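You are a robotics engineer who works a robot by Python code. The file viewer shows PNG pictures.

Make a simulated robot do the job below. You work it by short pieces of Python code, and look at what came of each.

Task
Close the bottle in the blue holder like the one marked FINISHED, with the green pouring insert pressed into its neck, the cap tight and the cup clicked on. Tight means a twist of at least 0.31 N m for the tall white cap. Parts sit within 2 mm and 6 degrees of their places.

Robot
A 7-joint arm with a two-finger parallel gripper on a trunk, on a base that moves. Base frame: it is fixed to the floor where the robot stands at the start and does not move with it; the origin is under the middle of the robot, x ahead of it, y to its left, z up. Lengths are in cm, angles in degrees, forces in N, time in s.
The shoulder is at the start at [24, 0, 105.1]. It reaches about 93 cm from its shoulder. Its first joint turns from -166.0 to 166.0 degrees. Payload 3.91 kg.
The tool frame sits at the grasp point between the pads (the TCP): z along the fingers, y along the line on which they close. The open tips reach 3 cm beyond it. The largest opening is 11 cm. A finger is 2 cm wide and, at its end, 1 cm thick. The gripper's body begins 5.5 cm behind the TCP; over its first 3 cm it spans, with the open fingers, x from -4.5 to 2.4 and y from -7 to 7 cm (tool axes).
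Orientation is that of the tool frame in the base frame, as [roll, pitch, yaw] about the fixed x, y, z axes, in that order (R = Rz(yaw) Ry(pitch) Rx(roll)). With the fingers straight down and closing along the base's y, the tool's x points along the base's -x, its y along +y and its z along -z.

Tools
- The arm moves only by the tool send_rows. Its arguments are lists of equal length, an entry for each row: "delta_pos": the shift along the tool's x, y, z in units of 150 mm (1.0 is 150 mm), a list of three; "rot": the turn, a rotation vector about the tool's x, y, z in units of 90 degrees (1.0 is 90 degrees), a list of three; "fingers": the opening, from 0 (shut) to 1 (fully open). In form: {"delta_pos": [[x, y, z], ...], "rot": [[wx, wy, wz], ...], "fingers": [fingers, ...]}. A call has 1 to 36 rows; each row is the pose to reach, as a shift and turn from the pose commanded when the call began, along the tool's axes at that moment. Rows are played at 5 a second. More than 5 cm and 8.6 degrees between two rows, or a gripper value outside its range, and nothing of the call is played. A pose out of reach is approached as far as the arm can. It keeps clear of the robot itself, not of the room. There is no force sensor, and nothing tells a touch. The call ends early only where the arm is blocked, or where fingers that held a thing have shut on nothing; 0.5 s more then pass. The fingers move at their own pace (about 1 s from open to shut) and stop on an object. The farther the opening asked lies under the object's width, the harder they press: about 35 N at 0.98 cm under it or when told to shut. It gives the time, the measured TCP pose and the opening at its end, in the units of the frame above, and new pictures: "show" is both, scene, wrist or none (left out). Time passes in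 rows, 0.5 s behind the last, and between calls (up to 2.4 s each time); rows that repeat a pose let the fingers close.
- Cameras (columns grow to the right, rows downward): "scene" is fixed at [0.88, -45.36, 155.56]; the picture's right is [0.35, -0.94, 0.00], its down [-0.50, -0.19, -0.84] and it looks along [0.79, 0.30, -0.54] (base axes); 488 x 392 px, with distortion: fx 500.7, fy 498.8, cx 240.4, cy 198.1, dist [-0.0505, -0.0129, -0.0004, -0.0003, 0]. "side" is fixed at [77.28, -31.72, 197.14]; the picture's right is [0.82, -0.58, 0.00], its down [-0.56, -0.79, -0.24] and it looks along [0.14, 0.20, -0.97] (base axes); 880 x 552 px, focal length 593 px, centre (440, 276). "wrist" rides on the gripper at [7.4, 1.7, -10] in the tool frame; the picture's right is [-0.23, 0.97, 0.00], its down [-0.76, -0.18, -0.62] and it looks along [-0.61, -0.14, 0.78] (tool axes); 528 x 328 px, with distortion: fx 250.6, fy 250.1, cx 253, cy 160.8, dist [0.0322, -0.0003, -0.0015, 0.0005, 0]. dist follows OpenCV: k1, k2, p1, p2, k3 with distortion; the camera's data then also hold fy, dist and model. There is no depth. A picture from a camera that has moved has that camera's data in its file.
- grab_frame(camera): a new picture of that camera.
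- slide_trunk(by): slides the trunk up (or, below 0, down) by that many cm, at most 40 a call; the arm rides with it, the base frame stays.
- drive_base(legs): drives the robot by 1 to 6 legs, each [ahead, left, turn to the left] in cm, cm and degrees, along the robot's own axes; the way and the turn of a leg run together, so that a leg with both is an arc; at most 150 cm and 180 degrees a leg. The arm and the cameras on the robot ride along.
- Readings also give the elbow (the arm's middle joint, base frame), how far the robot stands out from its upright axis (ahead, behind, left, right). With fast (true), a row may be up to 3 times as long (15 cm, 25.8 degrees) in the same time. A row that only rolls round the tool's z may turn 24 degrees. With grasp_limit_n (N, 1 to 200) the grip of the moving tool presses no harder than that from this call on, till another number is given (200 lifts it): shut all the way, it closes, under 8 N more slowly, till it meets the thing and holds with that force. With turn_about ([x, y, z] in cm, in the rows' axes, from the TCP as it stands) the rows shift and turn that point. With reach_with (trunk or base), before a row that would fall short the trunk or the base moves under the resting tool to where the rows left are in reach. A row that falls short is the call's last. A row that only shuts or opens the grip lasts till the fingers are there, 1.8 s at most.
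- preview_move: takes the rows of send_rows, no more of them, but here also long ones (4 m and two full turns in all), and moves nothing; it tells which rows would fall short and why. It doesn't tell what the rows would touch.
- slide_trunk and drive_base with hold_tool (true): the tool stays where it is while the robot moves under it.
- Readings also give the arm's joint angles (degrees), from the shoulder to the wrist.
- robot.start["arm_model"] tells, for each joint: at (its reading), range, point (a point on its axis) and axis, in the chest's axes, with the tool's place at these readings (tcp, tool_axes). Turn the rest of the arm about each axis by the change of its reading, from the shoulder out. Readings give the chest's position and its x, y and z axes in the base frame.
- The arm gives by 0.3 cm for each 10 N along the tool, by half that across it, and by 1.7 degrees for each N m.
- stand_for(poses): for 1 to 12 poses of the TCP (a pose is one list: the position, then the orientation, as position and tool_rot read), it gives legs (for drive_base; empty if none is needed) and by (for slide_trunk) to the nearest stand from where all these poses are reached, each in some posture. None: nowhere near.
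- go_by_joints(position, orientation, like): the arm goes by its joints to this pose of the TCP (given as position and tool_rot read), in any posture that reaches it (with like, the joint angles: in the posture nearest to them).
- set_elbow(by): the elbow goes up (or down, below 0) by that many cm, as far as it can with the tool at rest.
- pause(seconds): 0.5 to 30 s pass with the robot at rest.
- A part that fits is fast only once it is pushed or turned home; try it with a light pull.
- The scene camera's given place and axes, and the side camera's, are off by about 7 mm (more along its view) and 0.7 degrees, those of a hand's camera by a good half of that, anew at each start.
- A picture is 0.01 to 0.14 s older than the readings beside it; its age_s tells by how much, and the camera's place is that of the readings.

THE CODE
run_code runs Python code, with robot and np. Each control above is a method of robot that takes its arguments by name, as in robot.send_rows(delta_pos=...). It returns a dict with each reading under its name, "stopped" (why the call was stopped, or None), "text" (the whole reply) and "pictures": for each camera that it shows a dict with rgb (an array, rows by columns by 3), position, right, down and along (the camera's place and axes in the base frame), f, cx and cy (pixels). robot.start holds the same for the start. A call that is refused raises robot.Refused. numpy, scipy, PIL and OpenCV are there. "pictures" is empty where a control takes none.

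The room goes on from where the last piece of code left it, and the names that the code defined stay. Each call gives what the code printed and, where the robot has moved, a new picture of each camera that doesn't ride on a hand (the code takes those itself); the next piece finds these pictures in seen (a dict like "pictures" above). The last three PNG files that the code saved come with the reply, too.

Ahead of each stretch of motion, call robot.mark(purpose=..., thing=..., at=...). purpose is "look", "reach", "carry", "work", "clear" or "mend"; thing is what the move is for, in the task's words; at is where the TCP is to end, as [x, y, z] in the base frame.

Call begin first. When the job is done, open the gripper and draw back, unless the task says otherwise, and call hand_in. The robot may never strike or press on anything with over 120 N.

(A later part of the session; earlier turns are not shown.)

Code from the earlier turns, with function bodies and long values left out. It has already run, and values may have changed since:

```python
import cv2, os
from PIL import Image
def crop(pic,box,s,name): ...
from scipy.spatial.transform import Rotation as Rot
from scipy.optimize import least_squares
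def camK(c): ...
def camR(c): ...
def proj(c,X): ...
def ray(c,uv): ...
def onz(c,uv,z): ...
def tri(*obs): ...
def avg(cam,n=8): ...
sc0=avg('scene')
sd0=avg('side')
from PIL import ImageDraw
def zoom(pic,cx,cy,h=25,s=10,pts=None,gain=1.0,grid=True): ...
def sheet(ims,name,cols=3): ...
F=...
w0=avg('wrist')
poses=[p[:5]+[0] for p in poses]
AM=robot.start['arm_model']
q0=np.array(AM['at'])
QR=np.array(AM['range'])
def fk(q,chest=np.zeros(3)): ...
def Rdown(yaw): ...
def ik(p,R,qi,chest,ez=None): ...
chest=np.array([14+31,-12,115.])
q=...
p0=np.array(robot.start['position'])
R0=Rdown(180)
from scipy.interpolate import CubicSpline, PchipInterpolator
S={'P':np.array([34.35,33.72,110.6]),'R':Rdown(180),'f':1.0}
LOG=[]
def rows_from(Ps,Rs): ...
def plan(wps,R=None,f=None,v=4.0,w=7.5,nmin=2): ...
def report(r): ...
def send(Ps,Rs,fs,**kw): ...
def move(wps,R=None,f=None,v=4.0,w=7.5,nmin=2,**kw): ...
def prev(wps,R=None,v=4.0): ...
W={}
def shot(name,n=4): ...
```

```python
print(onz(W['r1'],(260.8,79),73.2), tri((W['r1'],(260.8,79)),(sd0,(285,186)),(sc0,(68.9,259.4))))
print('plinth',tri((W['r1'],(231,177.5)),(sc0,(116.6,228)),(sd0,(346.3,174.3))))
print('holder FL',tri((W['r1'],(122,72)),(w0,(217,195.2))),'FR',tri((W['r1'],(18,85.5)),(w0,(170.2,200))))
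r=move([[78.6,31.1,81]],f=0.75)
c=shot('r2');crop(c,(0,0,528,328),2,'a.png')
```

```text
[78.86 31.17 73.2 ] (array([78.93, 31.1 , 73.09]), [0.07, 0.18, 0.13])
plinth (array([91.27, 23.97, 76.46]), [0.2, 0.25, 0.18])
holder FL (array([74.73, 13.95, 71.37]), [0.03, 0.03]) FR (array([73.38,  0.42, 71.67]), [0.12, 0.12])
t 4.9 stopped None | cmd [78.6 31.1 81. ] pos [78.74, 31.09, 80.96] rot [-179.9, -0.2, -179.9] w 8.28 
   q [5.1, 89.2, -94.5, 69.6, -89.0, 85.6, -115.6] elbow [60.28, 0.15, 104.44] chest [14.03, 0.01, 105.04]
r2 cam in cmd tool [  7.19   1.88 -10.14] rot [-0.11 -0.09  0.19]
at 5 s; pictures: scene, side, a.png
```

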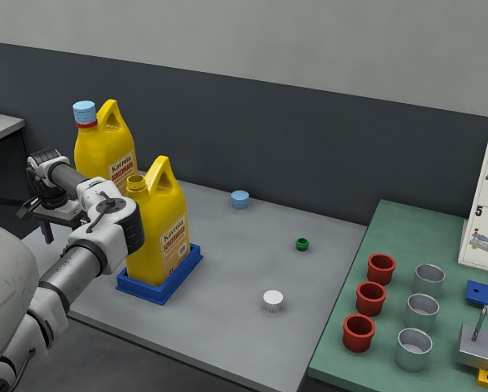

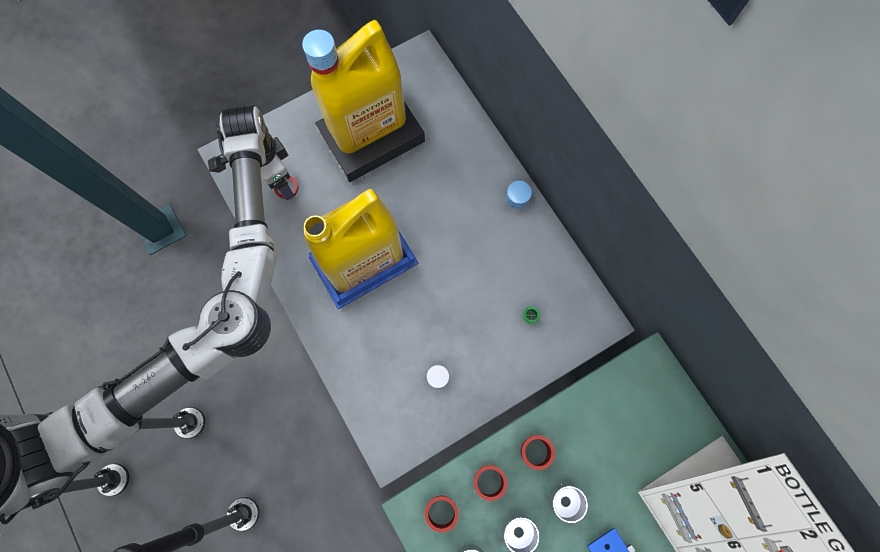

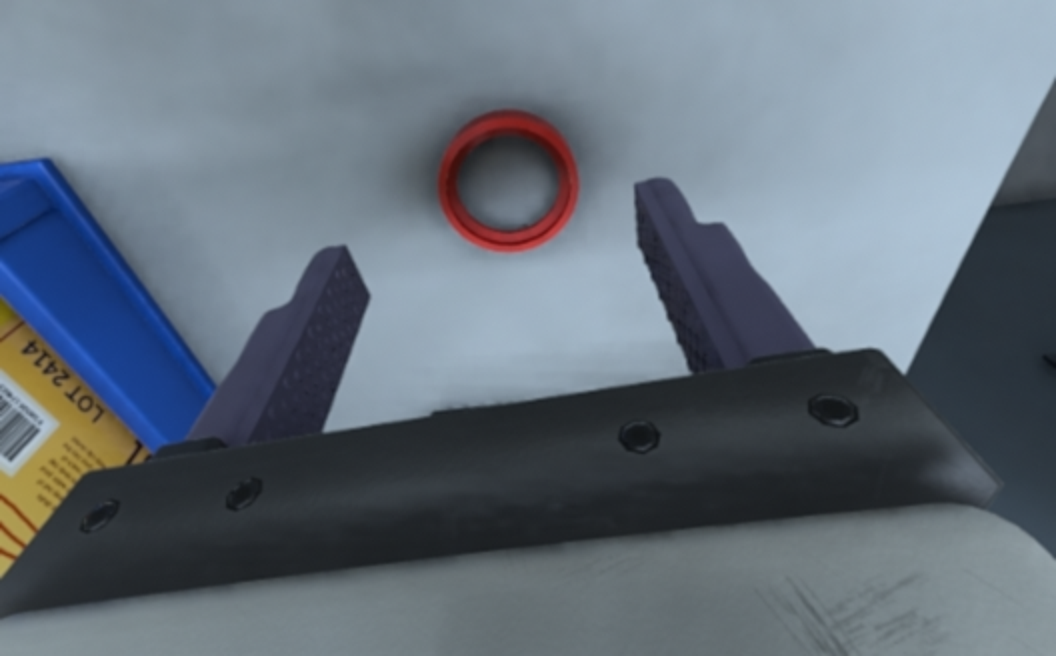

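```python
Rc_tool=camR(w0)@Rdown(180)
print(Rc_tool.round(4), (camR(W['r1'])@Rdown(180)).round(4))
# nominal mount: level 'right', looking at a point on the tool axis
al=np.mean([camR(W[k])[2]@Rdown(180) for k in ['start','r1','r2']],0);al/=np.linalg.norm(al)
rt=np.cross(al,[0,0,1.]);rt/=np.linalg.norm(rt);dn=np.cross(al,rt)
MN={'t':np.array([7.4,1.72,-10.0]),'R':np.array([rt,dn,al])}
with np.printoptions(precision=4): print(MN)
M={'t':MN['t'].copy(),'R':MN['R'].copy()}
def wcam(c,P=None,R=None,M_=None):
    M_=M_ or M
    P=c['cmdP'] if P is None else P;R=c['cmdR'] if R is None else R
    d=dict(c);d['position']=P+R@M_['t'];A=M_['R']@R.T;d['right'],d['down'],d['along']=A;return d
def tcam(c,M_=None): return wcam(c,np.zeros(3),np.eye(3),M_)
ims=[]
for k,wd in [('r1',11.0),('r2',8.26)]:
    for sg in (-1,1):
        pts=proj(tcam(W[k]),[[x,sg*(wd/2+t),3] for x in (-1,1) for t in (0,1)])
        print(k,pts.round(1).tolist())
        ims.append(zoom(W[k],*(pts.mean(0)+[0,8]),h=32,s=10,pts=pts,gain=1.5))
sheet(ims,'a.png',2)
sheet([zoom(W['r1'],261,79,h=28,s=12),zoom(W['r2'],254,90,h=42,s=8,gain=1.3)],'b.png',2)
```

```text
[[-0.23  0.97 -0.  ]
 [-0.76 -0.18 -0.62]
 [-0.61 -0.14  0.78]] [[-0.23  0.97  0.  ]
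 [-0.76 -0.18 -0.62]
 [-0.61 -0.14  0.78]]
{'t': array([  7.4 ,   1.72, -10.  ]), 'R': array([[-0.2274,  0.9738,  0.    ],
       [-0.7629, -0.1782, -0.6215],
       [-0.6052, -0.1414,  0.7834]])}
r1 [[174.0, 154.8], [159.7, 157.6], [159.9, 128.9], [144.5, 132.1]]
r1 [[348.7, 120.7], [366.7, 117.1], [349.0, 88.5], [368.7, 84.2]]
r2 [[194.0, 151.0], [179.4, 153.8], [181.4, 124.4], [165.7, 127.7]]
r2 [[324.8, 125.4], [342.2, 122.0], [322.9, 94.2], [341.9, 90.1]]
at 5 s; pictures: a.png, b.png
```

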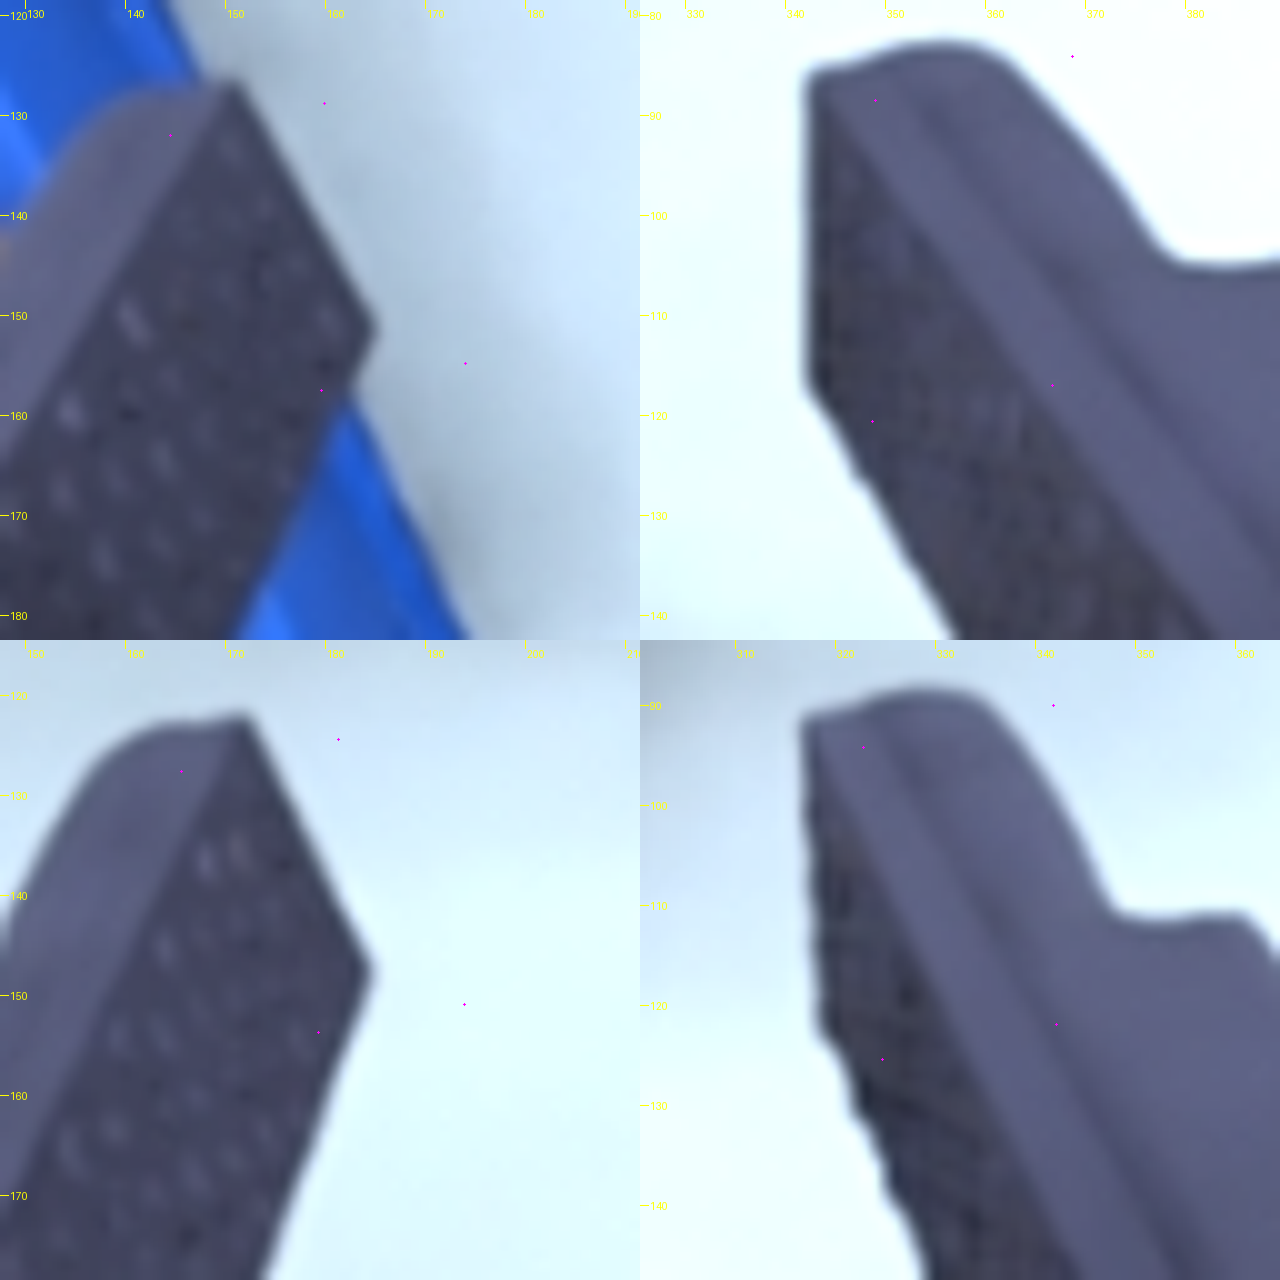

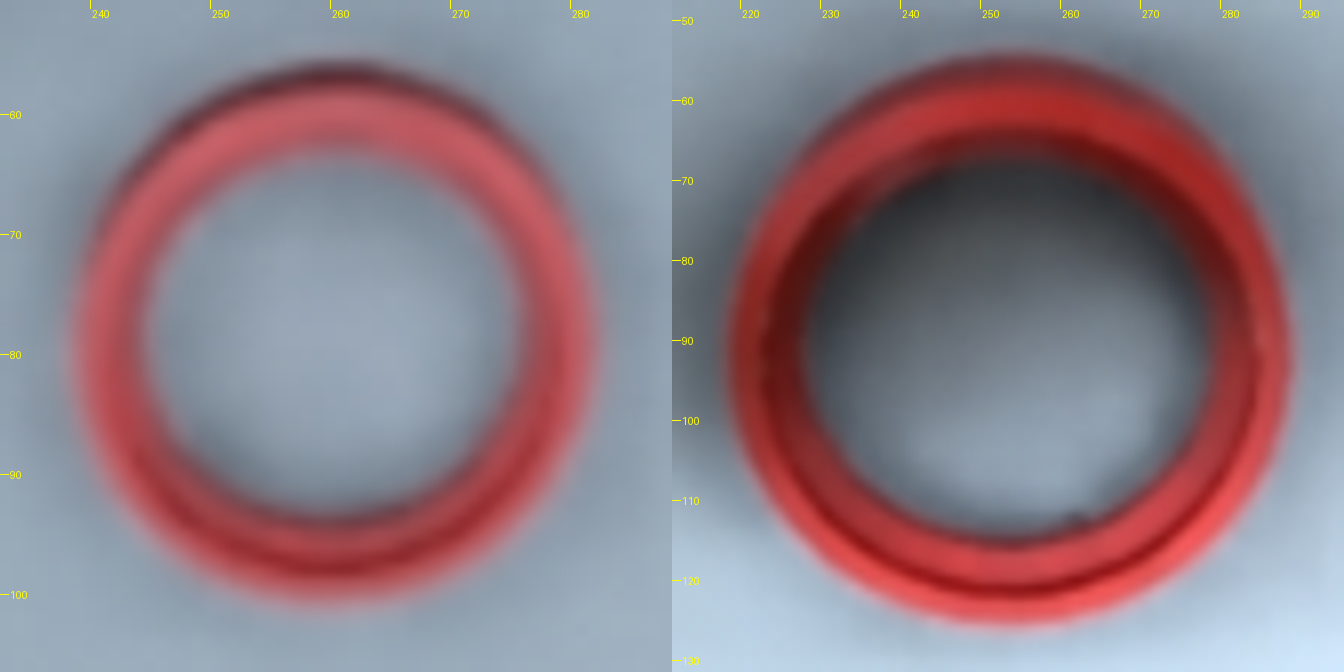

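```python
from scipy.ndimage import map_coordinates, gaussian_filter1d
def circ(X,r,a):
    a=np.radians(np.asarray(a,float));return np.array(X)+r*np.stack([np.cos(a),np.sin(a),0*a],1)
def edges(cam,X,r,angs,win=2.5,wt=None,pol=0,minst=4):
    img=np.asarray(cam['rgb'],float);p=proj(cam,circ(X,r,angs));t=proj(cam,circ(X,r,np.array(angs)+0.5))-p
    t/=np.linalg.norm(t,axis=1)[:,None];n=np.stack([t[:,1],-t[:,0]],1)
    n*=np.sign(((p-proj(cam,X))*n).sum(1))[:,None]
    s=np.arange(-win-1,win+1.01,0.1);out=[]
    for pi,ni,ti in zip(p,n,t):
        prof=0
        for o in(-1,0,1):
            q=pi+s[:,None]*ni+o*0.7*ti
            prof=prof+np.stack([map_coordinates(img[...,ch],[q[:,1],q[:,0]],order=1) for ch in range(3)],1)/3
        g=gaussian_filter1d(prof,5,axis=0,order=1)*10
        g=np.linalg.norm(g,axis=1) if wt is None else (np.abs(g@np.array(wt)) if pol==0 else pol*(g@np.array(wt)))
        g[:10]=0;g[-10:]=0;k=g.argmax()
        if 10<k<len(s)-11 and g[k]>minst: out.append(pi+s[k]*ni)
    return np.array(out).reshape(-1,2)
def undist(c,uv):
    K,d=camK(c);n=cv2.undistortPoints(np.array(uv,float).reshape(-1,1,2),K,d)[:,0];return np.c_[n,np.ones(len(n))]
def cres(cam,uv,X,r):
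    v=undist(cam,uv)@camR(cam);o=np.array(cam['position']);Q=o+v*((X[2]-o[2])/v[:,2])[:,None]
    a=np.degrees(np.arctan2(Q[:,1]-X[1],Q[:,0]-X[0]));p=proj(cam,circ(X,r,a));t=proj(cam,circ(X,r,a+0.5))-p
    t/=np.linalg.norm(t,axis=1)[:,None];return (uv-p)[:,0]*t[:,1]-(uv-p)[:,1]*t[:,0]
TIPS=[(11.0,-1,1,(150.8,125.8)),(11.0,-1,-1,(165.5,151.3)),(11.0,1,1,(342.0,85.8)),(11.0,1,-1,(341.9,117.3)),
      (8.26,-1,1,(172.2,121.5)),(8.26,-1,-1,(185.0,147.5)),(8.26,1,1,(316.3,91.2)),(8.26,1,-1,(318.2,122.3))]
PRI={'mt':(np.zeros(3),0.27),'mr':(np.zeros(3),0.28),'hw':(np.array([1.0]),0.05),'tz':(np.array([3.0]),0.05),'pw':(np.array([0.]),0.03)}
VAL={}
OBS=[]   # (view, uv, fn(V)->(X,r)) ; r None -> point ; 
def views(): return sorted({o[0] for o in OBS if not o[0].startswith('T:')})
def mount(V): return {'t':MN['t']+V['mt'],'R':MN['R']@Rot.from_rotvec(np.radians(V['mr'])).as_matrix()}
FIX={'scene':sc0,'side':sd0}
def vcam(V,k,m=None):
    m=m or mount(V)
    if k.startswith('T:'): return tcam(W[k[2:]],m)
    dR=Rot.from_rotvec(np.radians(V.get('dr_'+k,np.zeros(3)))).as_matrix();dp=V.get('dp_'+k,np.zeros(3))
    if k in FIX:
        d=dict(FIX[k]);d['position']=d['position']+dp;d['right'],d['down'],d['along']=camR(FIX[k])@dR.T;return d
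    c=W[k];P=c['cmdP']+dp;R=dR@c['cmdR']
    if 'stand' in c:
        b=V['st_'+c['stand']];Rb=Rot.from_euler('z',b[3],degrees=True).as_matrix();o=np.array([79,7,0.])
        P=Rb@(P-o)+o+b[:3];R=Rb@R
    return wcam(c,P,R,m)
def solve(show=None):
    global M
    for k in views():
        PRI.setdefault('dp_'+k,(np.zeros(3),0.6 if k in FIX else 0.04));PRI.setdefault('dr_'+k,(np.zeros(3),0.5 if k in FIX else 0.08))
    keys=list(PRI);sz=[len(PRI[k][0]) for k in keys];ix=np.r_[0,np.cumsum(sz)]
    x0=np.concatenate([VAL.get(k,PRI[k][0]) for k in keys]).astype(float)
    mu=np.concatenate([PRI[k][0] for k in keys]);sg=np.concatenate([np.ones(len(PRI[k][0]))*PRI[k][1] for k in keys])
    un=lambda x:{k:x[ix[i]:ix[i+1]] for i,k in enumerate(keys)}
    def f(x,verbose=False):
        V=un(x);m=mount(V);r=[(x-mu)/sg];tc=tcam(w0,m)
        e=proj(tc,[[sx*V['hw'][0],sy*(w/2+V['pw'][0]),V['tz'][0]] for w,sy,sx,uv in TIPS])-np.array([t[3] for t in TIPS]);r.append(e.ravel()/0.3)
        if verbose: print('tips rms',e.std().round(2),end='; ')
        cams={}
        for k,uv,fn in OBS:
            if k not in cams: cams[k]=vcam(V,k,m)
            X,rad=fn(V)
            if rad is None: e=(proj(cams[k],X)[0]-uv);r.append(e/0.4)
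            else:
                e=cres(cams[k],uv,X,rad);e2=np.sign(e)*np.sqrt(2*0.09*(np.sqrt(1+e*e/0.09)-1));r.append(e2/(0.25*np.sqrt(max(1,len(uv)/6))))
            if verbose: print(k,np.sqrt((e**2).mean()).round(2),end='; ')
        return np.concatenate(r)
    s=least_squares(f,x0,max_nfev=25);VAL.update(un(s.x));M=mount(VAL)
    sd=un(np.sqrt(np.diag(np.linalg.inv(s.jac.T@s.jac))));f(s.x,True);print()
    for k in (show or keys): print(k,VAL[k],'+-',sd[k])
solve()
print(tri((wcam(W['r1']),(260.4,79.3)),(wcam(W['r2']),(253.8,92))))
```

```text
tips rms 0.19; 
mt [-0.26  0.36 -0.  ] +- [0.07 0.07 0.09]
mr [-0.03  0.14  0.35] +- [0.22 0.26 0.13]
hw [0.97] +- [0.01]
tz [3.] +- [0.05]
pw [0.04] +- [0.02]
(array([80.92, 31.25, 68.72]), [0.16, 0.16])
at 5 s; pictures: none, as the robot has not moved
```

```python
X,_=tri((wcam(W['r1']),(260.4,79.3)),(wcam(W['r2']),(253.8,92)))
PRI['ring']=(np.array([X[0],X[1]]),5);PRI['tab']=(np.array([72.3]),3);PRI['ringd']=(np.array([2.7,0.9,2.0]),0.5)
ims=[];new=[]
for k in['r1','r2']:
    cam=wcam(W[k]);Xk=onz(cam,{'r1':(260.4,79.5),'r2':(253.8,92.8)}[k],X[2])
    e1=edges(cam,Xk,2.7,np.arange(-100,70,5),win=2,wt=(0,.5,.5),pol=1)
    e2=edges(cam,Xk-[0,0,0.9],2.7,np.arange(120,215,5),win=2.5,wt=(0,.5,.5),pol=1)
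    new+=[(k,e1,lambda V:(np.r_[V['ring'],V['tab'][0]+V['ringd'][1]],V['ringd'][0])),(k,e2,lambda V:(np.r_[V['ring'],V['tab'][0]],V['ringd'][0]))]
    ims.append(zoom(W[k],*proj(cam,Xk)[0],h=42,s=8,pts=np.r_[e1,e2]))
OBS[:]=new
def addpt(name,obs,init=None):
    if name not in PRI: PRI[name]=(np.array(init if init is not None else tri(*[(vcam(VAL,k),uv) for k,uv in obs])[0],float),10)
    for k,uv in obs: OBS.append((k,np.array(uv,float),lambda V,n=name:(V[n],None)))
for n in['fin_top','neck','cup','ins','cap']: addpt(n,[('scene',F[n][0]),('side',F[n][1])])
for k,uv in[('scene',F['ring'][0]),('side',F['ring'][1])]: OBS.append((k,np.array(uv),lambda V:(np.r_[V['ring'],V['tab'][0]+V['ringd'][1]],None)))
def addtab(name,obs,dz=0):
    if name not in PRI: PRI[name]=(onz(vcam(VAL,obs[0][0]),obs[0][1],72.3)[:2],10)
    for k,uv in obs: OBS.append((k,np.array(uv,float),lambda V,n=name:(np.r_[V[n],V['tab'][0]+dz],None)))
addtab('tBR',[('scene',(367.4,225.8)),('side',(634.7,330.1))])
addtab('tFL',[('start',(354.3,150.3)),('side',(197,148.5))])
addtab('tFR',[('start',(24.5,188)),('side',(380.2,488))])
addtab('pl0',[('scene',(118.3,240.5)),('side',(349,182))])
addtab('hFR',[('scene',(162,305.2)),('side',(337,309.2)),('start',(170.2,200))])
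addtab('hBR',[('scene',(203.2,256.6)),('side',(418.3,263))])
addtab('hFL',[('scene',(114.7,288.5)),('start',(217,195.2))])
solve()
sheet(ims,'a.png',2)
sheet([zoom(W['r1'],*p,h=15,s=14) for p in[(231,165),(122,72),(18,86)]]+[zoom(W['r2'],24,79,h=15,s=14)],'b.png',2)
```

```text
tips rms 0.23; r1 0.31; r1 0.31; r2 3.54; r2 5.68; scene 0.09; side 0.06; scene 0.08; side 0.07; scene 0.04; side 0.03; scene 0.08; side 0.07; scene 0.08; side 0.07; scene 0.15; side 0.28; scene 0.08; side 0.04; start 0.4; side 0.43; start 0.19; side 0.09; scene 0.14; side 0.09; scene 0.23; side 0.35; start 0.4; scene 0.23; side 0.15; scene 0.24; start 0.38; 
mt [-0.36  0.21 -0.09] +- [0.05 0.04 0.08]
mr [ 0.48 -0.37  0.57] +- [0.13 0.17 0.09]
hw [0.97] +- [0.01]
tz [3.] +- [0.05]
pw [0.04] +- [0.02]
ring [80.08 31.88] +- [0.11 0.06]
tab [70.2] +- [0.31]
ringd [2.8  0.58 2.  ] +- [0.04 0.16 0.5 ]
fin_top [ 98.06  32.66 107.63] +- [0.24 0.22 0.3 ]
neck [ 79.84   7.56 100.95] +- [0.18 0.19 0.29]
cup [121.9   -0.83  73.72] +- [0.33 0.22 0.41]
ins [107.43 -24.33  72.67] +- [0.3  0.25 0.37]
cap [ 83.55 -23.47  73.07] +- [0.22 0.24 0.35]
tBR [124.11 -39.93] +- [0.39 0.31]
tFL [68.2  52.34] +- [0.16 0.17]
tFR [ 61.24 -34.87] +- [0.18 0.29]
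pl0 [92.62 24.56] +- [0.19 0.16]
hFR [74.25  1.08] +- [0.15 0.17]
hBR [94.55 -0.59] +- [0.21 0.18]
hFL [75.42 14.76] +- [0.17 0.15]
dp_r1 [ 0.03  0.09 -0.02] +- [0.04 0.04 0.04]
dr_r1 [ 0.14 -0.02  0.03] +- [0.07 0.07 0.08]
dp_r2 [-0.02 -0.07  0.04] +- [0.04 0.04 0.04]
dr_r2 [-0.06 -0.   -0.01] +- [0.08 0.08 0.08]
dp_scene [-0.73 -0.87  0.2 ] +- [0.4  0.42 0.44]
dr_scene [-0.15  0.18 -0.14] +- [0.16 0.2  0.16]
dp_side [ 0.58 -0.49 -0.05] +- [0.49 0.41 0.38]
dr_side [ 0.15 -0.18 -0.11] +- [0.18 0.22 0.16]
dp_start [-0.   -0.01 -0.02] +- [0.04 0.04 0.04]
dr_start [-0.01  0.07 -0.03] +- [0.08 0.08 0.07]
at 5 s; pictures: a.png, b.png
```

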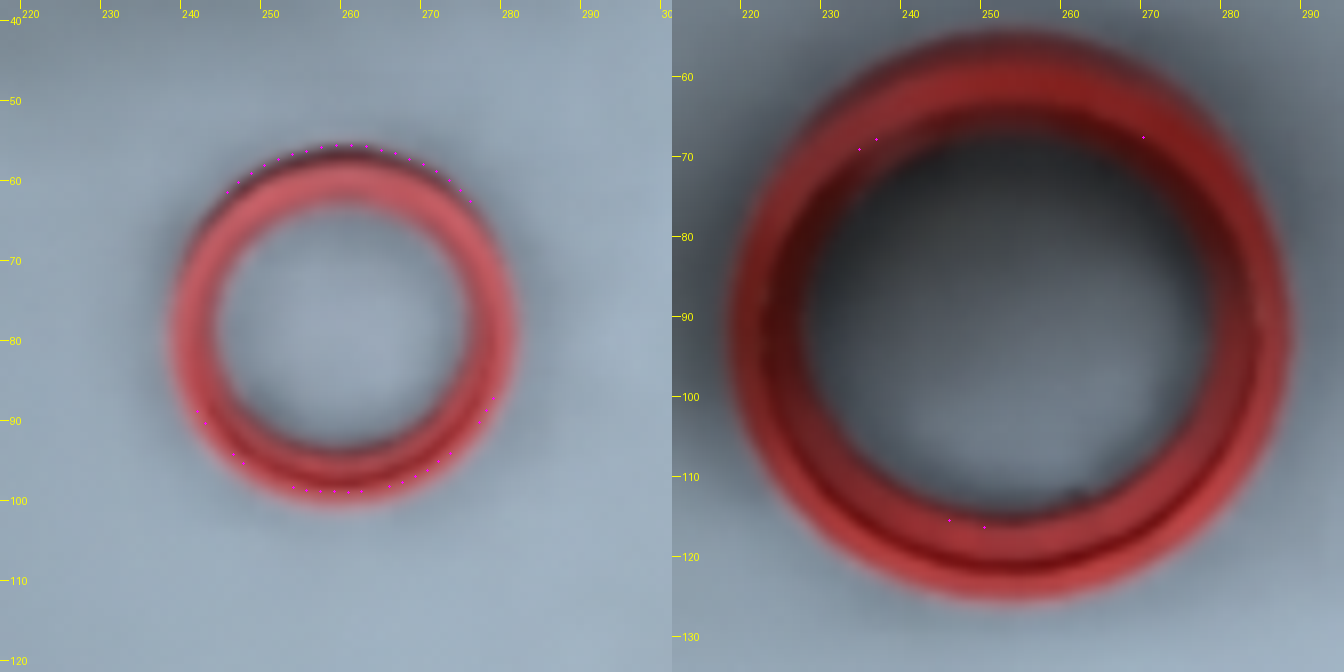

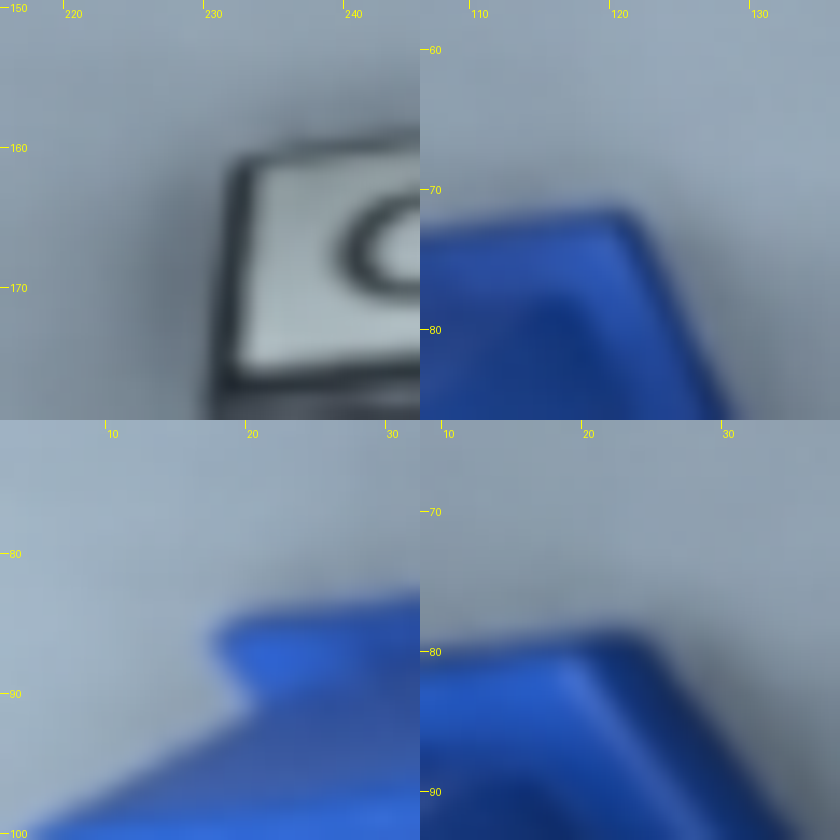

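```python
def zoom(pic,cx,cy,h=25,s=10,pts=None,gain=1.0,pts2=None):
    rgb=np.clip(np.asarray(pic['rgb']).astype(float)*gain,0,255).astype(np.uint8)
    x0=int(round(cx-h));y0=int(round(cy-h))
    im=Image.fromarray(rgb).crop((x0,y0,x0+2*h,y0+2*h)).resize((2*h*s,2*h*s),Image.BICUBIC)
    d=ImageDraw.Draw(im);step=10
    for x in range(x0,x0+2*h):
        if x%step==0: X=(x-x0+.5)*s; d.line([(X,0),(X,8)],fill=(255,255,0)); d.text((X+2,8),str(x),fill=(255,255,0))
    for y in range(y0,y0+2*h):
        if y%step==0: Y=(y-y0+.5)*s; d.line([(0,Y),(8,Y)],fill=(255,255,0)); d.text((10,Y-5),str(y),fill=(255,255,0))
    for pp,col in((pts,(255,0,255)),(pts2,(0,255,255))):
      if pp is not None:
        for u,v in pp:
            X=(u-x0+.5)*s;Y=(v-y0+.5)*s; d.ellipse([X-1.5,Y-1.5,X+1.5,Y+1.5],fill=col)
    return im
ims=[];new=[]
for k in['r1','r2']:
    cam=wcam(W[k]);Xk=onz(cam,{'r1':(260.4,80.3),'r2':(253.8,94)}[k],72.6)
    e1=edges(cam,Xk,2.72,np.arange(-100,70,5),win=2.5,wt=(0,.5,.5),pol=1)
    e2=edges(cam,Xk-[0,0,0.8],2.72,np.arange(120,215,5),win=2.5,wt=(0,.5,.5),pol=1)
    new+=[(k,e1,lambda V:(np.r_[V['ring'],V['tab'][0]+V['ringd'][1]],V['ringd'][0])),(k,e2,lambda V:(np.r_[V['ring'],V['tab'][0]],V['ringd'][0]))]
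    ims.append(zoom(W[k],*proj(cam,Xk)[0],h=42,s=8,pts2=np.r_[e1,e2]))
OBS[:4]=new
addtab('pl0',[('r1',(231.7,160.5))]);addtab('hFL',[('r1',(121.6,71.2)),('r2',(24.2,78.3))]);addtab('hFR',[('r1',(18.8,84.5))])
VAL.clear();solve()
sheet(ims,'a.png',2)
```

```text
tips rms 0.19; r1 0.33; r1 0.23; r2 0.13; r2 0.13; scene 0.02; side 0.01; scene 0.03; side 0.02; scene 0.02; side 0.01; scene 0.06; side 0.05; scene 0.11; side 0.1; scene 0.32; side 0.4; scene 0.05; side 0.03; start 0.48; side 0.34; start 0.31; side 0.14; scene 0.27; side 0.16; scene 0.27; side 0.36; start 0.28; scene 0.15; side 0.11; scene 0.12; start 0.3; r1 0.17; r1 0.29; r2 0.29; r1 0.34; 
mt [-0.29  0.4  -0.  ] +- [0.05 0.03 0.08]
mr [-0.15  0.02  0.29] +- [0.11 0.12 0.08]
hw [0.97] +- [0.01]
tz [3.] +- [0.05]
pw [0.04] +- [0.02]
ring [79.38 31.48] +- [0.07 0.04]
tab [71.96] +- [0.13]
ringd [2.69 0.87 2.  ] +- [0.03 0.09 0.5 ]
fin_top [ 97.05  32.14 109.03] +- [0.19 0.2  0.22]
neck [ 79.2    7.47 102.24] +- [0.15 0.17 0.21]
cup [120.58  -0.76  75.59] +- [0.24 0.18 0.28]
ins [106.45 -23.92  74.33] +- [0.22 0.19 0.25]
cap [ 82.9  -23.12  74.65] +- [0.16 0.18 0.24]
tBR [122.9  -39.26] +- [0.28 0.23]
tFL [67.48 51.43] +- [0.13 0.11]
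tFR [ 60.91 -34.43] +- [0.14 0.22]
pl0 [91.69 24.22] +- [0.11 0.08]
hFR [73.64  1.03] +- [0.08 0.12]
hBR [93.68 -0.53] +- [0.14 0.14]
hFL [74.79 14.69] +- [0.07 0.09]
dp_r1 [-0.09 -0.04 -0.05] +- [0.03 0.03 0.04]
dr_r1 [ 0.03  0.13 -0.03] +- [0.07 0.07 0.07]
dp_r2 [0.07 0.04 0.03] +- [0.03 0.03 0.04]
dr_r2 [-0.02 -0.02  0.02] +- [0.08 0.08 0.07]
dp_scene [-0.5  -0.67  0.39] +- [0.37 0.38 0.43]
dr_scene [ 0.09  0.03 -0.06] +- [0.15 0.19 0.15]
dp_side [ 0.21 -0.03 -0.04] +- [0.47 0.38 0.35]
dr_side [ 0.14 -0.09  0.06] +- [0.17 0.21 0.14]
dp_start [0.02 0.   0.02] +- [0.04 0.04 0.04]
dr_start [-0.02 -0.09  0.  ] +- [0.07 0.07 0.07]
at 5 s; pictures: a.png
```

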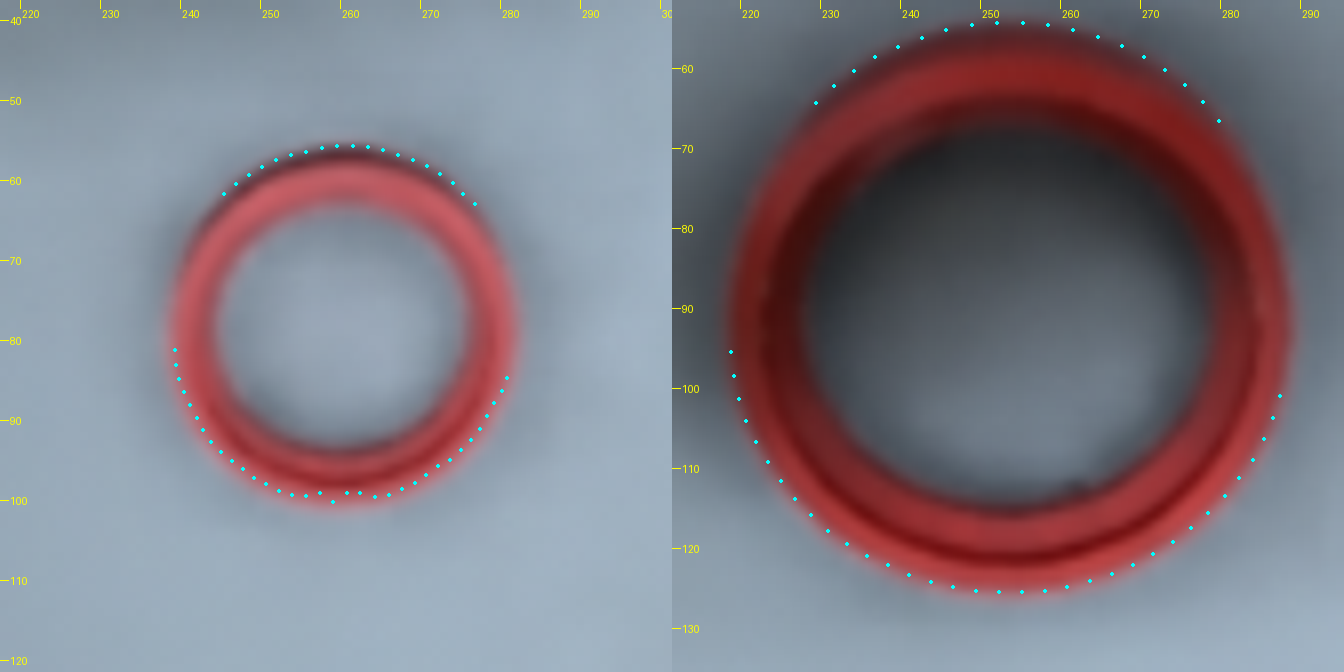

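```python
new=[]
for k in['r1','r2']:
    cam=vcam(VAL,k);Xk=np.r_[VAL['ring'],VAL['tab'][0]+0.87]
    e1=edges(cam,Xk,2.72,np.arange(-100,70,5),win=2.5,wt=(-.7,.35,.35),pol=1)
    e2=edges(cam,Xk-[0,0,0.8],2.72,np.arange(120,215,5),win=2.5,wt=(0,.5,.5),pol=1)
    new+=[(k,e1,lambda V:(np.r_[V['ring'],V['tab'][0]+V['ringd'][1]],V['ringd'][0])),(k,e2,lambda V:(np.r_[V['ring'],V['tab'][0]],V['ringd'][0]))]
OBS[:4]=new
solve(['mt','mr','ring','tab','ringd','neck','dp_r1','dp_r2'])
keep=OBS.pop(0)
solve(['mt','mr','ring','tab','ringd','neck','dp_r1','dp_r2'])
```

```text
tips rms 0.2; r1 0.13; r1 0.11; r2 0.12; r2 0.2; scene 0.02; side 0.01; scene 0.03; side 0.02; scene 0.03; side 0.02; scene 0.07; side 0.05; scene 0.11; side 0.1; scene 0.25; side 0.45; scene 0.03; side 0.01; start 0.49; side 0.35; start 0.29; side 0.13; scene 0.2; side 0.1; scene 0.27; side 0.35; start 0.32; scene 0.17; side 0.11; scene 0.11; start 0.23; r1 0.13; r1 0.15; r2 0.15; r1 0.37; 
mt [-0.3   0.4  -0.01] +- [0.05 0.03 0.08]
mr [-0.13 -0.03  0.28] +- [0.11 0.12 0.08]
ring [79.48 31.47] +- [0.07 0.04]
tab [71.83] +- [0.13]
ringd [2.75 0.77 2.  ] +- [0.03 0.09 0.5 ]
neck [ 79.24   7.41 102.13] +- [0.15 0.17 0.21]
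dp_r1 [-0.09 -0.04 -0.07] +- [0.03 0.03 0.04]
dp_r2 [0.07 0.04 0.04] +- [0.03 0.03 0.04]
tips rms 0.2; r1 0.24; r2 0.1; r2 0.18; scene 0.02; side 0.01; scene 0.03; side 0.02; scene 0.02; side 0.02; scene 0.07; side 0.05; scene 0.11; side 0.1; scene 0.24; side 0.38; scene 0.03; side 0.02; start 0.48; side 0.35; start 0.31; side 0.14; scene 0.21; side 0.1; scene 0.25; side 0.34; start 0.29; scene 0.17; side 0.11; scene 0.11; start 0.25; r1 0.12; r1 0.18; r2 0.18; r1 0.33; 
mt [-0.29  0.39 -0.01] +- [0.05 0.04 0.08]
mr [-0.12  0.01  0.29] +- [0.11 0.12 0.08]
ring [79.45 31.47] +- [0.08 0.04]
tab [71.88] +- [0.14]
ringd [2.73 0.8  2.  ] +- [0.03 0.11 0.5 ]
neck [ 79.23   7.45 102.16] +- [0.15 0.17 0.22]
dp_r1 [-0.09 -0.03 -0.05] +- [0.03 0.03 0.04]
dp_r2 [0.07 0.03 0.03] +- [0.03 0.04 0.04]
at 5 s; pictures: none, as the robot has not moved
```

```python
OBS.insert(0,keep)
robot.mark(purpose='reach',thing='red ring',at=[79.4,31.44,75.05])
Ps,Rs,fs=plan([[79.4,31.44,75.05]],f=0.62,v=2.0)
r=send(Ps+[Ps[-1]],Rs+[Rs[-1]],fs+[0.0])
c=shot('r3');crop(c,(0,0,528,328),2,'a.png')
zoom(c,251,122,h=58,s=8,gain=1.4,pts=proj(tcam(c),circ([0,0,2.4],2.72,np.arange(0,360,10))),pts2=proj(tcam(c),circ([0,0,3.2],2.72,np.arange(0,360,10)))).save('b.png')
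```

```text
t 7.4 stopped None | cmd [79.4  31.44 75.05] pos [79.42, 31.6, 75.26] rot [-179.9, -0.1, -179.9] w 0.01 
   q [3.0, 84.8, -97.4, 65.1, -91.5, 81.2, -117.6] elbow [59.92, 1.81, 101.24] chest [14.02, 0.01, 105.04]
r3 cam in cmd tool [  7.3    1.87 -10.34] rot [-0.05 -0.01  0.09]
at 7 s; pictures: scene, side, a.png, b.png
```

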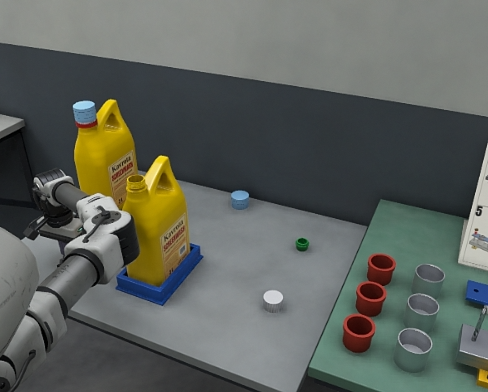

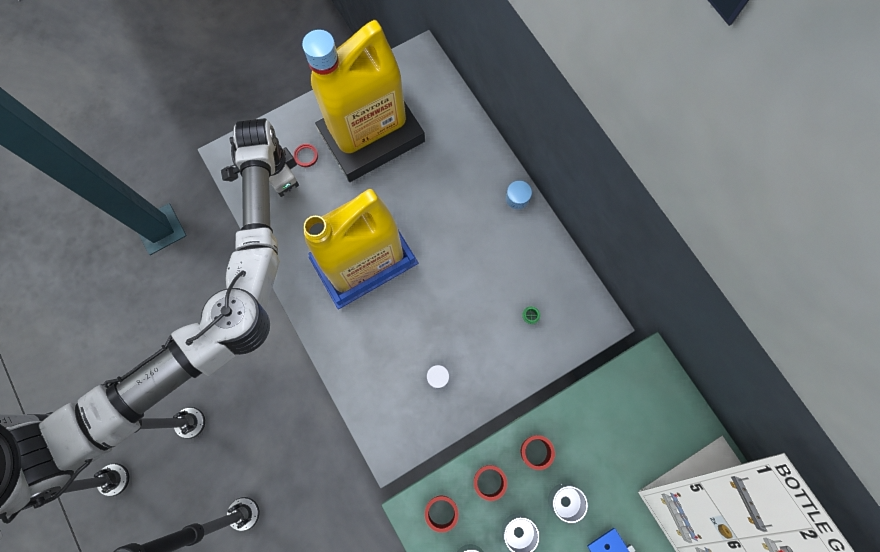

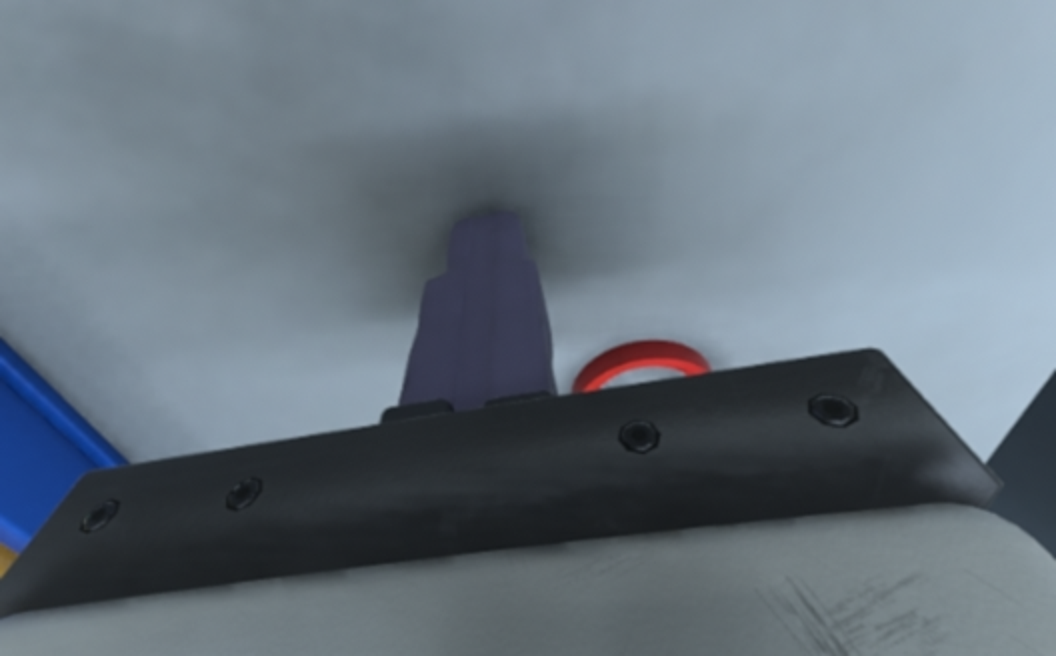

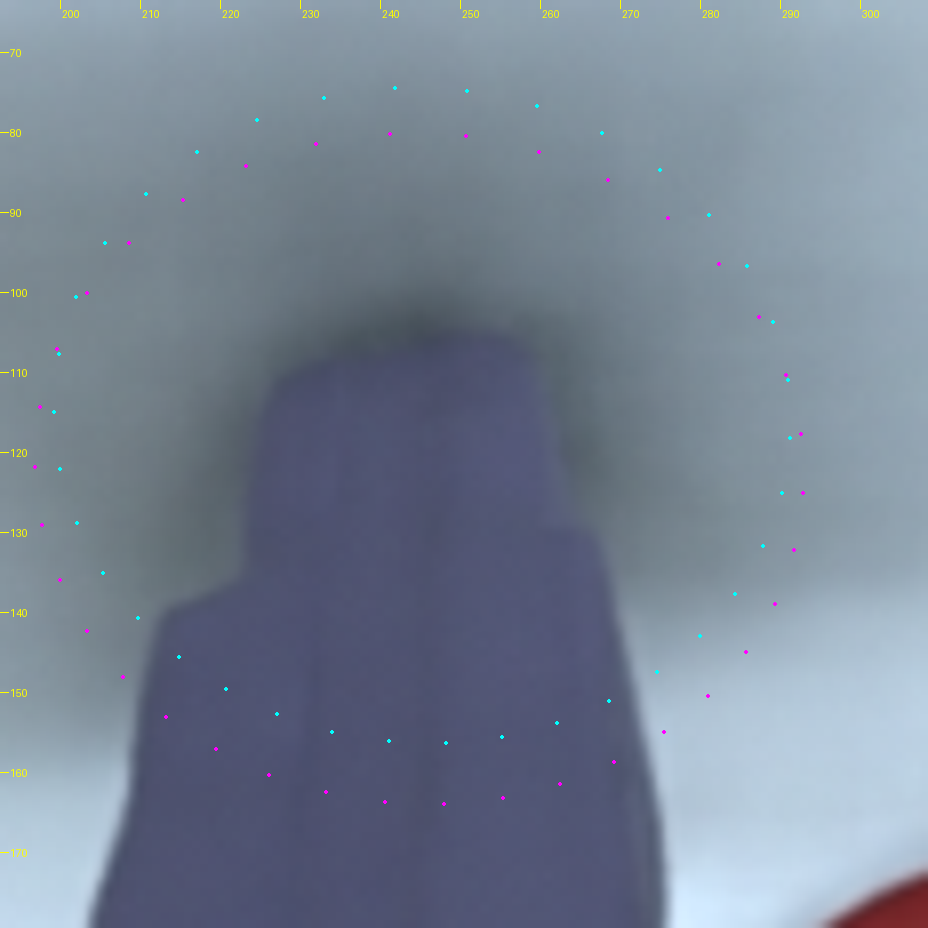

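```python
sd1=avg('side');sc1=avg('scene')
def camTool(c):
    R=camR(c).T@MN['R'];return c['position']-R@MN['t'],R
for k in W:
    c=W[k];P,R=camTool(c);rd=c['read'];Pf,Rf,_=fk(np.array(rd['joint angles']),np.array([14,0,105.1]))
    print(k,'cam',P-c['cmdP'],np.degrees(Rot.from_matrix(R@c['cmdR'].T).as_rotvec()),'read',np.array(rd['position'])-c['cmdP'],np.degrees((Rot.from_euler('xyz',rd['tool_rot'],degrees=True)*Rot.from_matrix(c['cmdR'].T)).as_rotvec()),'fk',Pf-c['cmdP'],np.degrees(Rot.from_matrix(Rf@c['cmdR'].T).as_rotvec()))
print(LOG[-1][2]['text'])
print(robot.grab_frame(camera='wrist').keys())
sheet([zoom(sd0,286,187,h=20,s=14),zoom(sd1,306,155,h=20,s=14),zoom(W['r3'],321,185,h=40,s=7,gain=1.4)],'a.png',3)
# free the view poses and see what the pictures alone say
for k in['start','r1','r2']: PRI['dp_'+k]=(np.zeros(3),0.2)
solve(['mt','mr','ring','tab','ringd','neck','dp_start','dp_r1','dp_r2'])
for k in['start','r1','r2']: PRI['dp_'+k]=(camTool(W[k])[0]-W[k]['cmdP'],0.04);PRI['dr_'+k]=(np.degrees(Rot.from_matrix(camTool(W[k])[1]@W[k]['cmdR'].T).as_rotvec()),0.05)
solve(['mt','mr','ring','tab','ringd','neck','dp_start','dp_r1','dp_r2'])
```

```text
start cam [ 0.02  0.03 -0.03] [ 0.03 -0.03 -0.03] read [-0.09 -0.08  0.09] [-0.1 -0.1 -0. ] fk [ 0.02 -0.01  0.03] [ 0.02  0.07 -0.04]
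r1 cam [-0.04 -0.08 -0.23] [-0.05 -0.01  0.01] read [ 0.05 -0.13 -0.18] [-0.1 -0.   0. ] fk [-0.14 -0.08 -0.19] [0.04 0.09 0.09]
r2 cam [0.2  0.17 0.13] [-0.08  0.06  0.16] read [ 0.14 -0.01 -0.04] [-0.1  0.2  0.1] fk [0.12 0.08 0.05] [-0.01  0.2   0.09]
r3 cam [0.11 0.15 0.34] [-0.02 -0.02  0.06] read [0.02 0.16 0.21] [-0.1  0.1  0.1] fk [-0.01  0.1   0.18] [-0.01  0.16  0.15]
t: 7.4
position: [79.42, 31.6, 75.26]
tool_rot: [-179.9, -0.1, -179.9]
gripper_width: 0.01
joint angles: [3.0, 84.8, -97.4, 65.1, -91.5, 81.2, -117.6]
elbow: [59.92, 1.81, 101.24]
joints allow a turn about the tool's z of: [290.0, -50.0]
trunk travel left (down, up): [-56.6, 11.6]
robot x, y, heading: [-0.07, -0.2, -0.1]
stands out: [84.4, 34.0, 37.1, 34.0]
chest position: [14.02, 0.01, 105.04]
chest axes: [[1.0, 0.0, 0.0], [0.0, 1.0, 0.0], [0.0, 0.0, 1.0]]
dict_keys(['stopped', 'text', 'taken', 'pictures'])
tips rms 0.19; r1 0.06; r1 0.08; r2 0.08; r2 0.16; scene 0.0; side 0.0; scene 0.03; side 0.03; scene 0.03; side 0.02; scene 0.06; side 0.05; scene 0.09; side 0.08; scene 0.25; side 0.27; scene 0.05; side 0.03; start 0.37; side 0.28; start 0.27; side 0.12; scene 0.27; side 0.21; scene 0.19; side 0.34; start 0.32; scene 0.18; side 0.12; scene 0.08; start 0.32; r1 0.23; r1 0.11; r2 0.1; r1 0.12; 
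mt [-0.26  0.36 -0.01] +- [0.06 0.05 0.08]
mr [-0.01  0.12  0.35] +- [0.15 0.19 0.1 ]
ring [79.41 31.53] +- [0.17 0.13]
tab [71.98] +- [0.22]
ringd [2.72 0.84 2.  ] +- [0.03 0.09 0.5 ]
neck [ 79.23   7.6  102.18] +- [0.2  0.2  0.24]
dp_start [ 0.09 -0.01  0.11] +- [0.16 0.15 0.16]
dp_r1 [-0.15 -0.05 -0.19] +- [0.13 0.12 0.13]
dp_r2 [0.06 0.09 0.1 ] +- [0.14 0.13 0.14]
tips rms 0.18; r1 0.07; r1 0.08; r2 0.09; r2 0.15; scene 0.0; side 0.0; scene 0.03; side 0.02; scene 0.03; side 0.02; scene 0.06; side 0.04; scene 0.07; side 0.07; scene 0.26; side 0.19; scene 0.03; side 0.02; start 0.42; side 0.31; start 0.4; side 0.18; scene 0.27; side 0.24; scene 0.16; side 0.4; start 0.29; scene 0.18; side 0.12; scene 0.15; start 0.27; r1 0.23; r1 0.12; r2 0.07; r1 0.11; 
mt [-0.2   0.35  0.02] +- [0.04 0.03 0.08]
mr [0.02 0.37 0.37] +- [0.1  0.11 0.07]
ring [79.58 31.56] +- [0.07 0.04]
tab [71.98] +- [0.13]
ringd [2.71 0.87 2.  ] +- [0.02 0.09 0.5 ]
neck [ 79.38   7.61 102.19] +- [0.15 0.17 0.21]
dp_start [ 0.03  0.03 -0.01] +- [0.04 0.04 0.04]
dp_r1 [-0.05 -0.03 -0.23] +- [0.03 0.03 0.04]
dp_r2 [0.21 0.13 0.12] +- [0.03 0.03 0.04]
at 7 s; pictures: a.png
```

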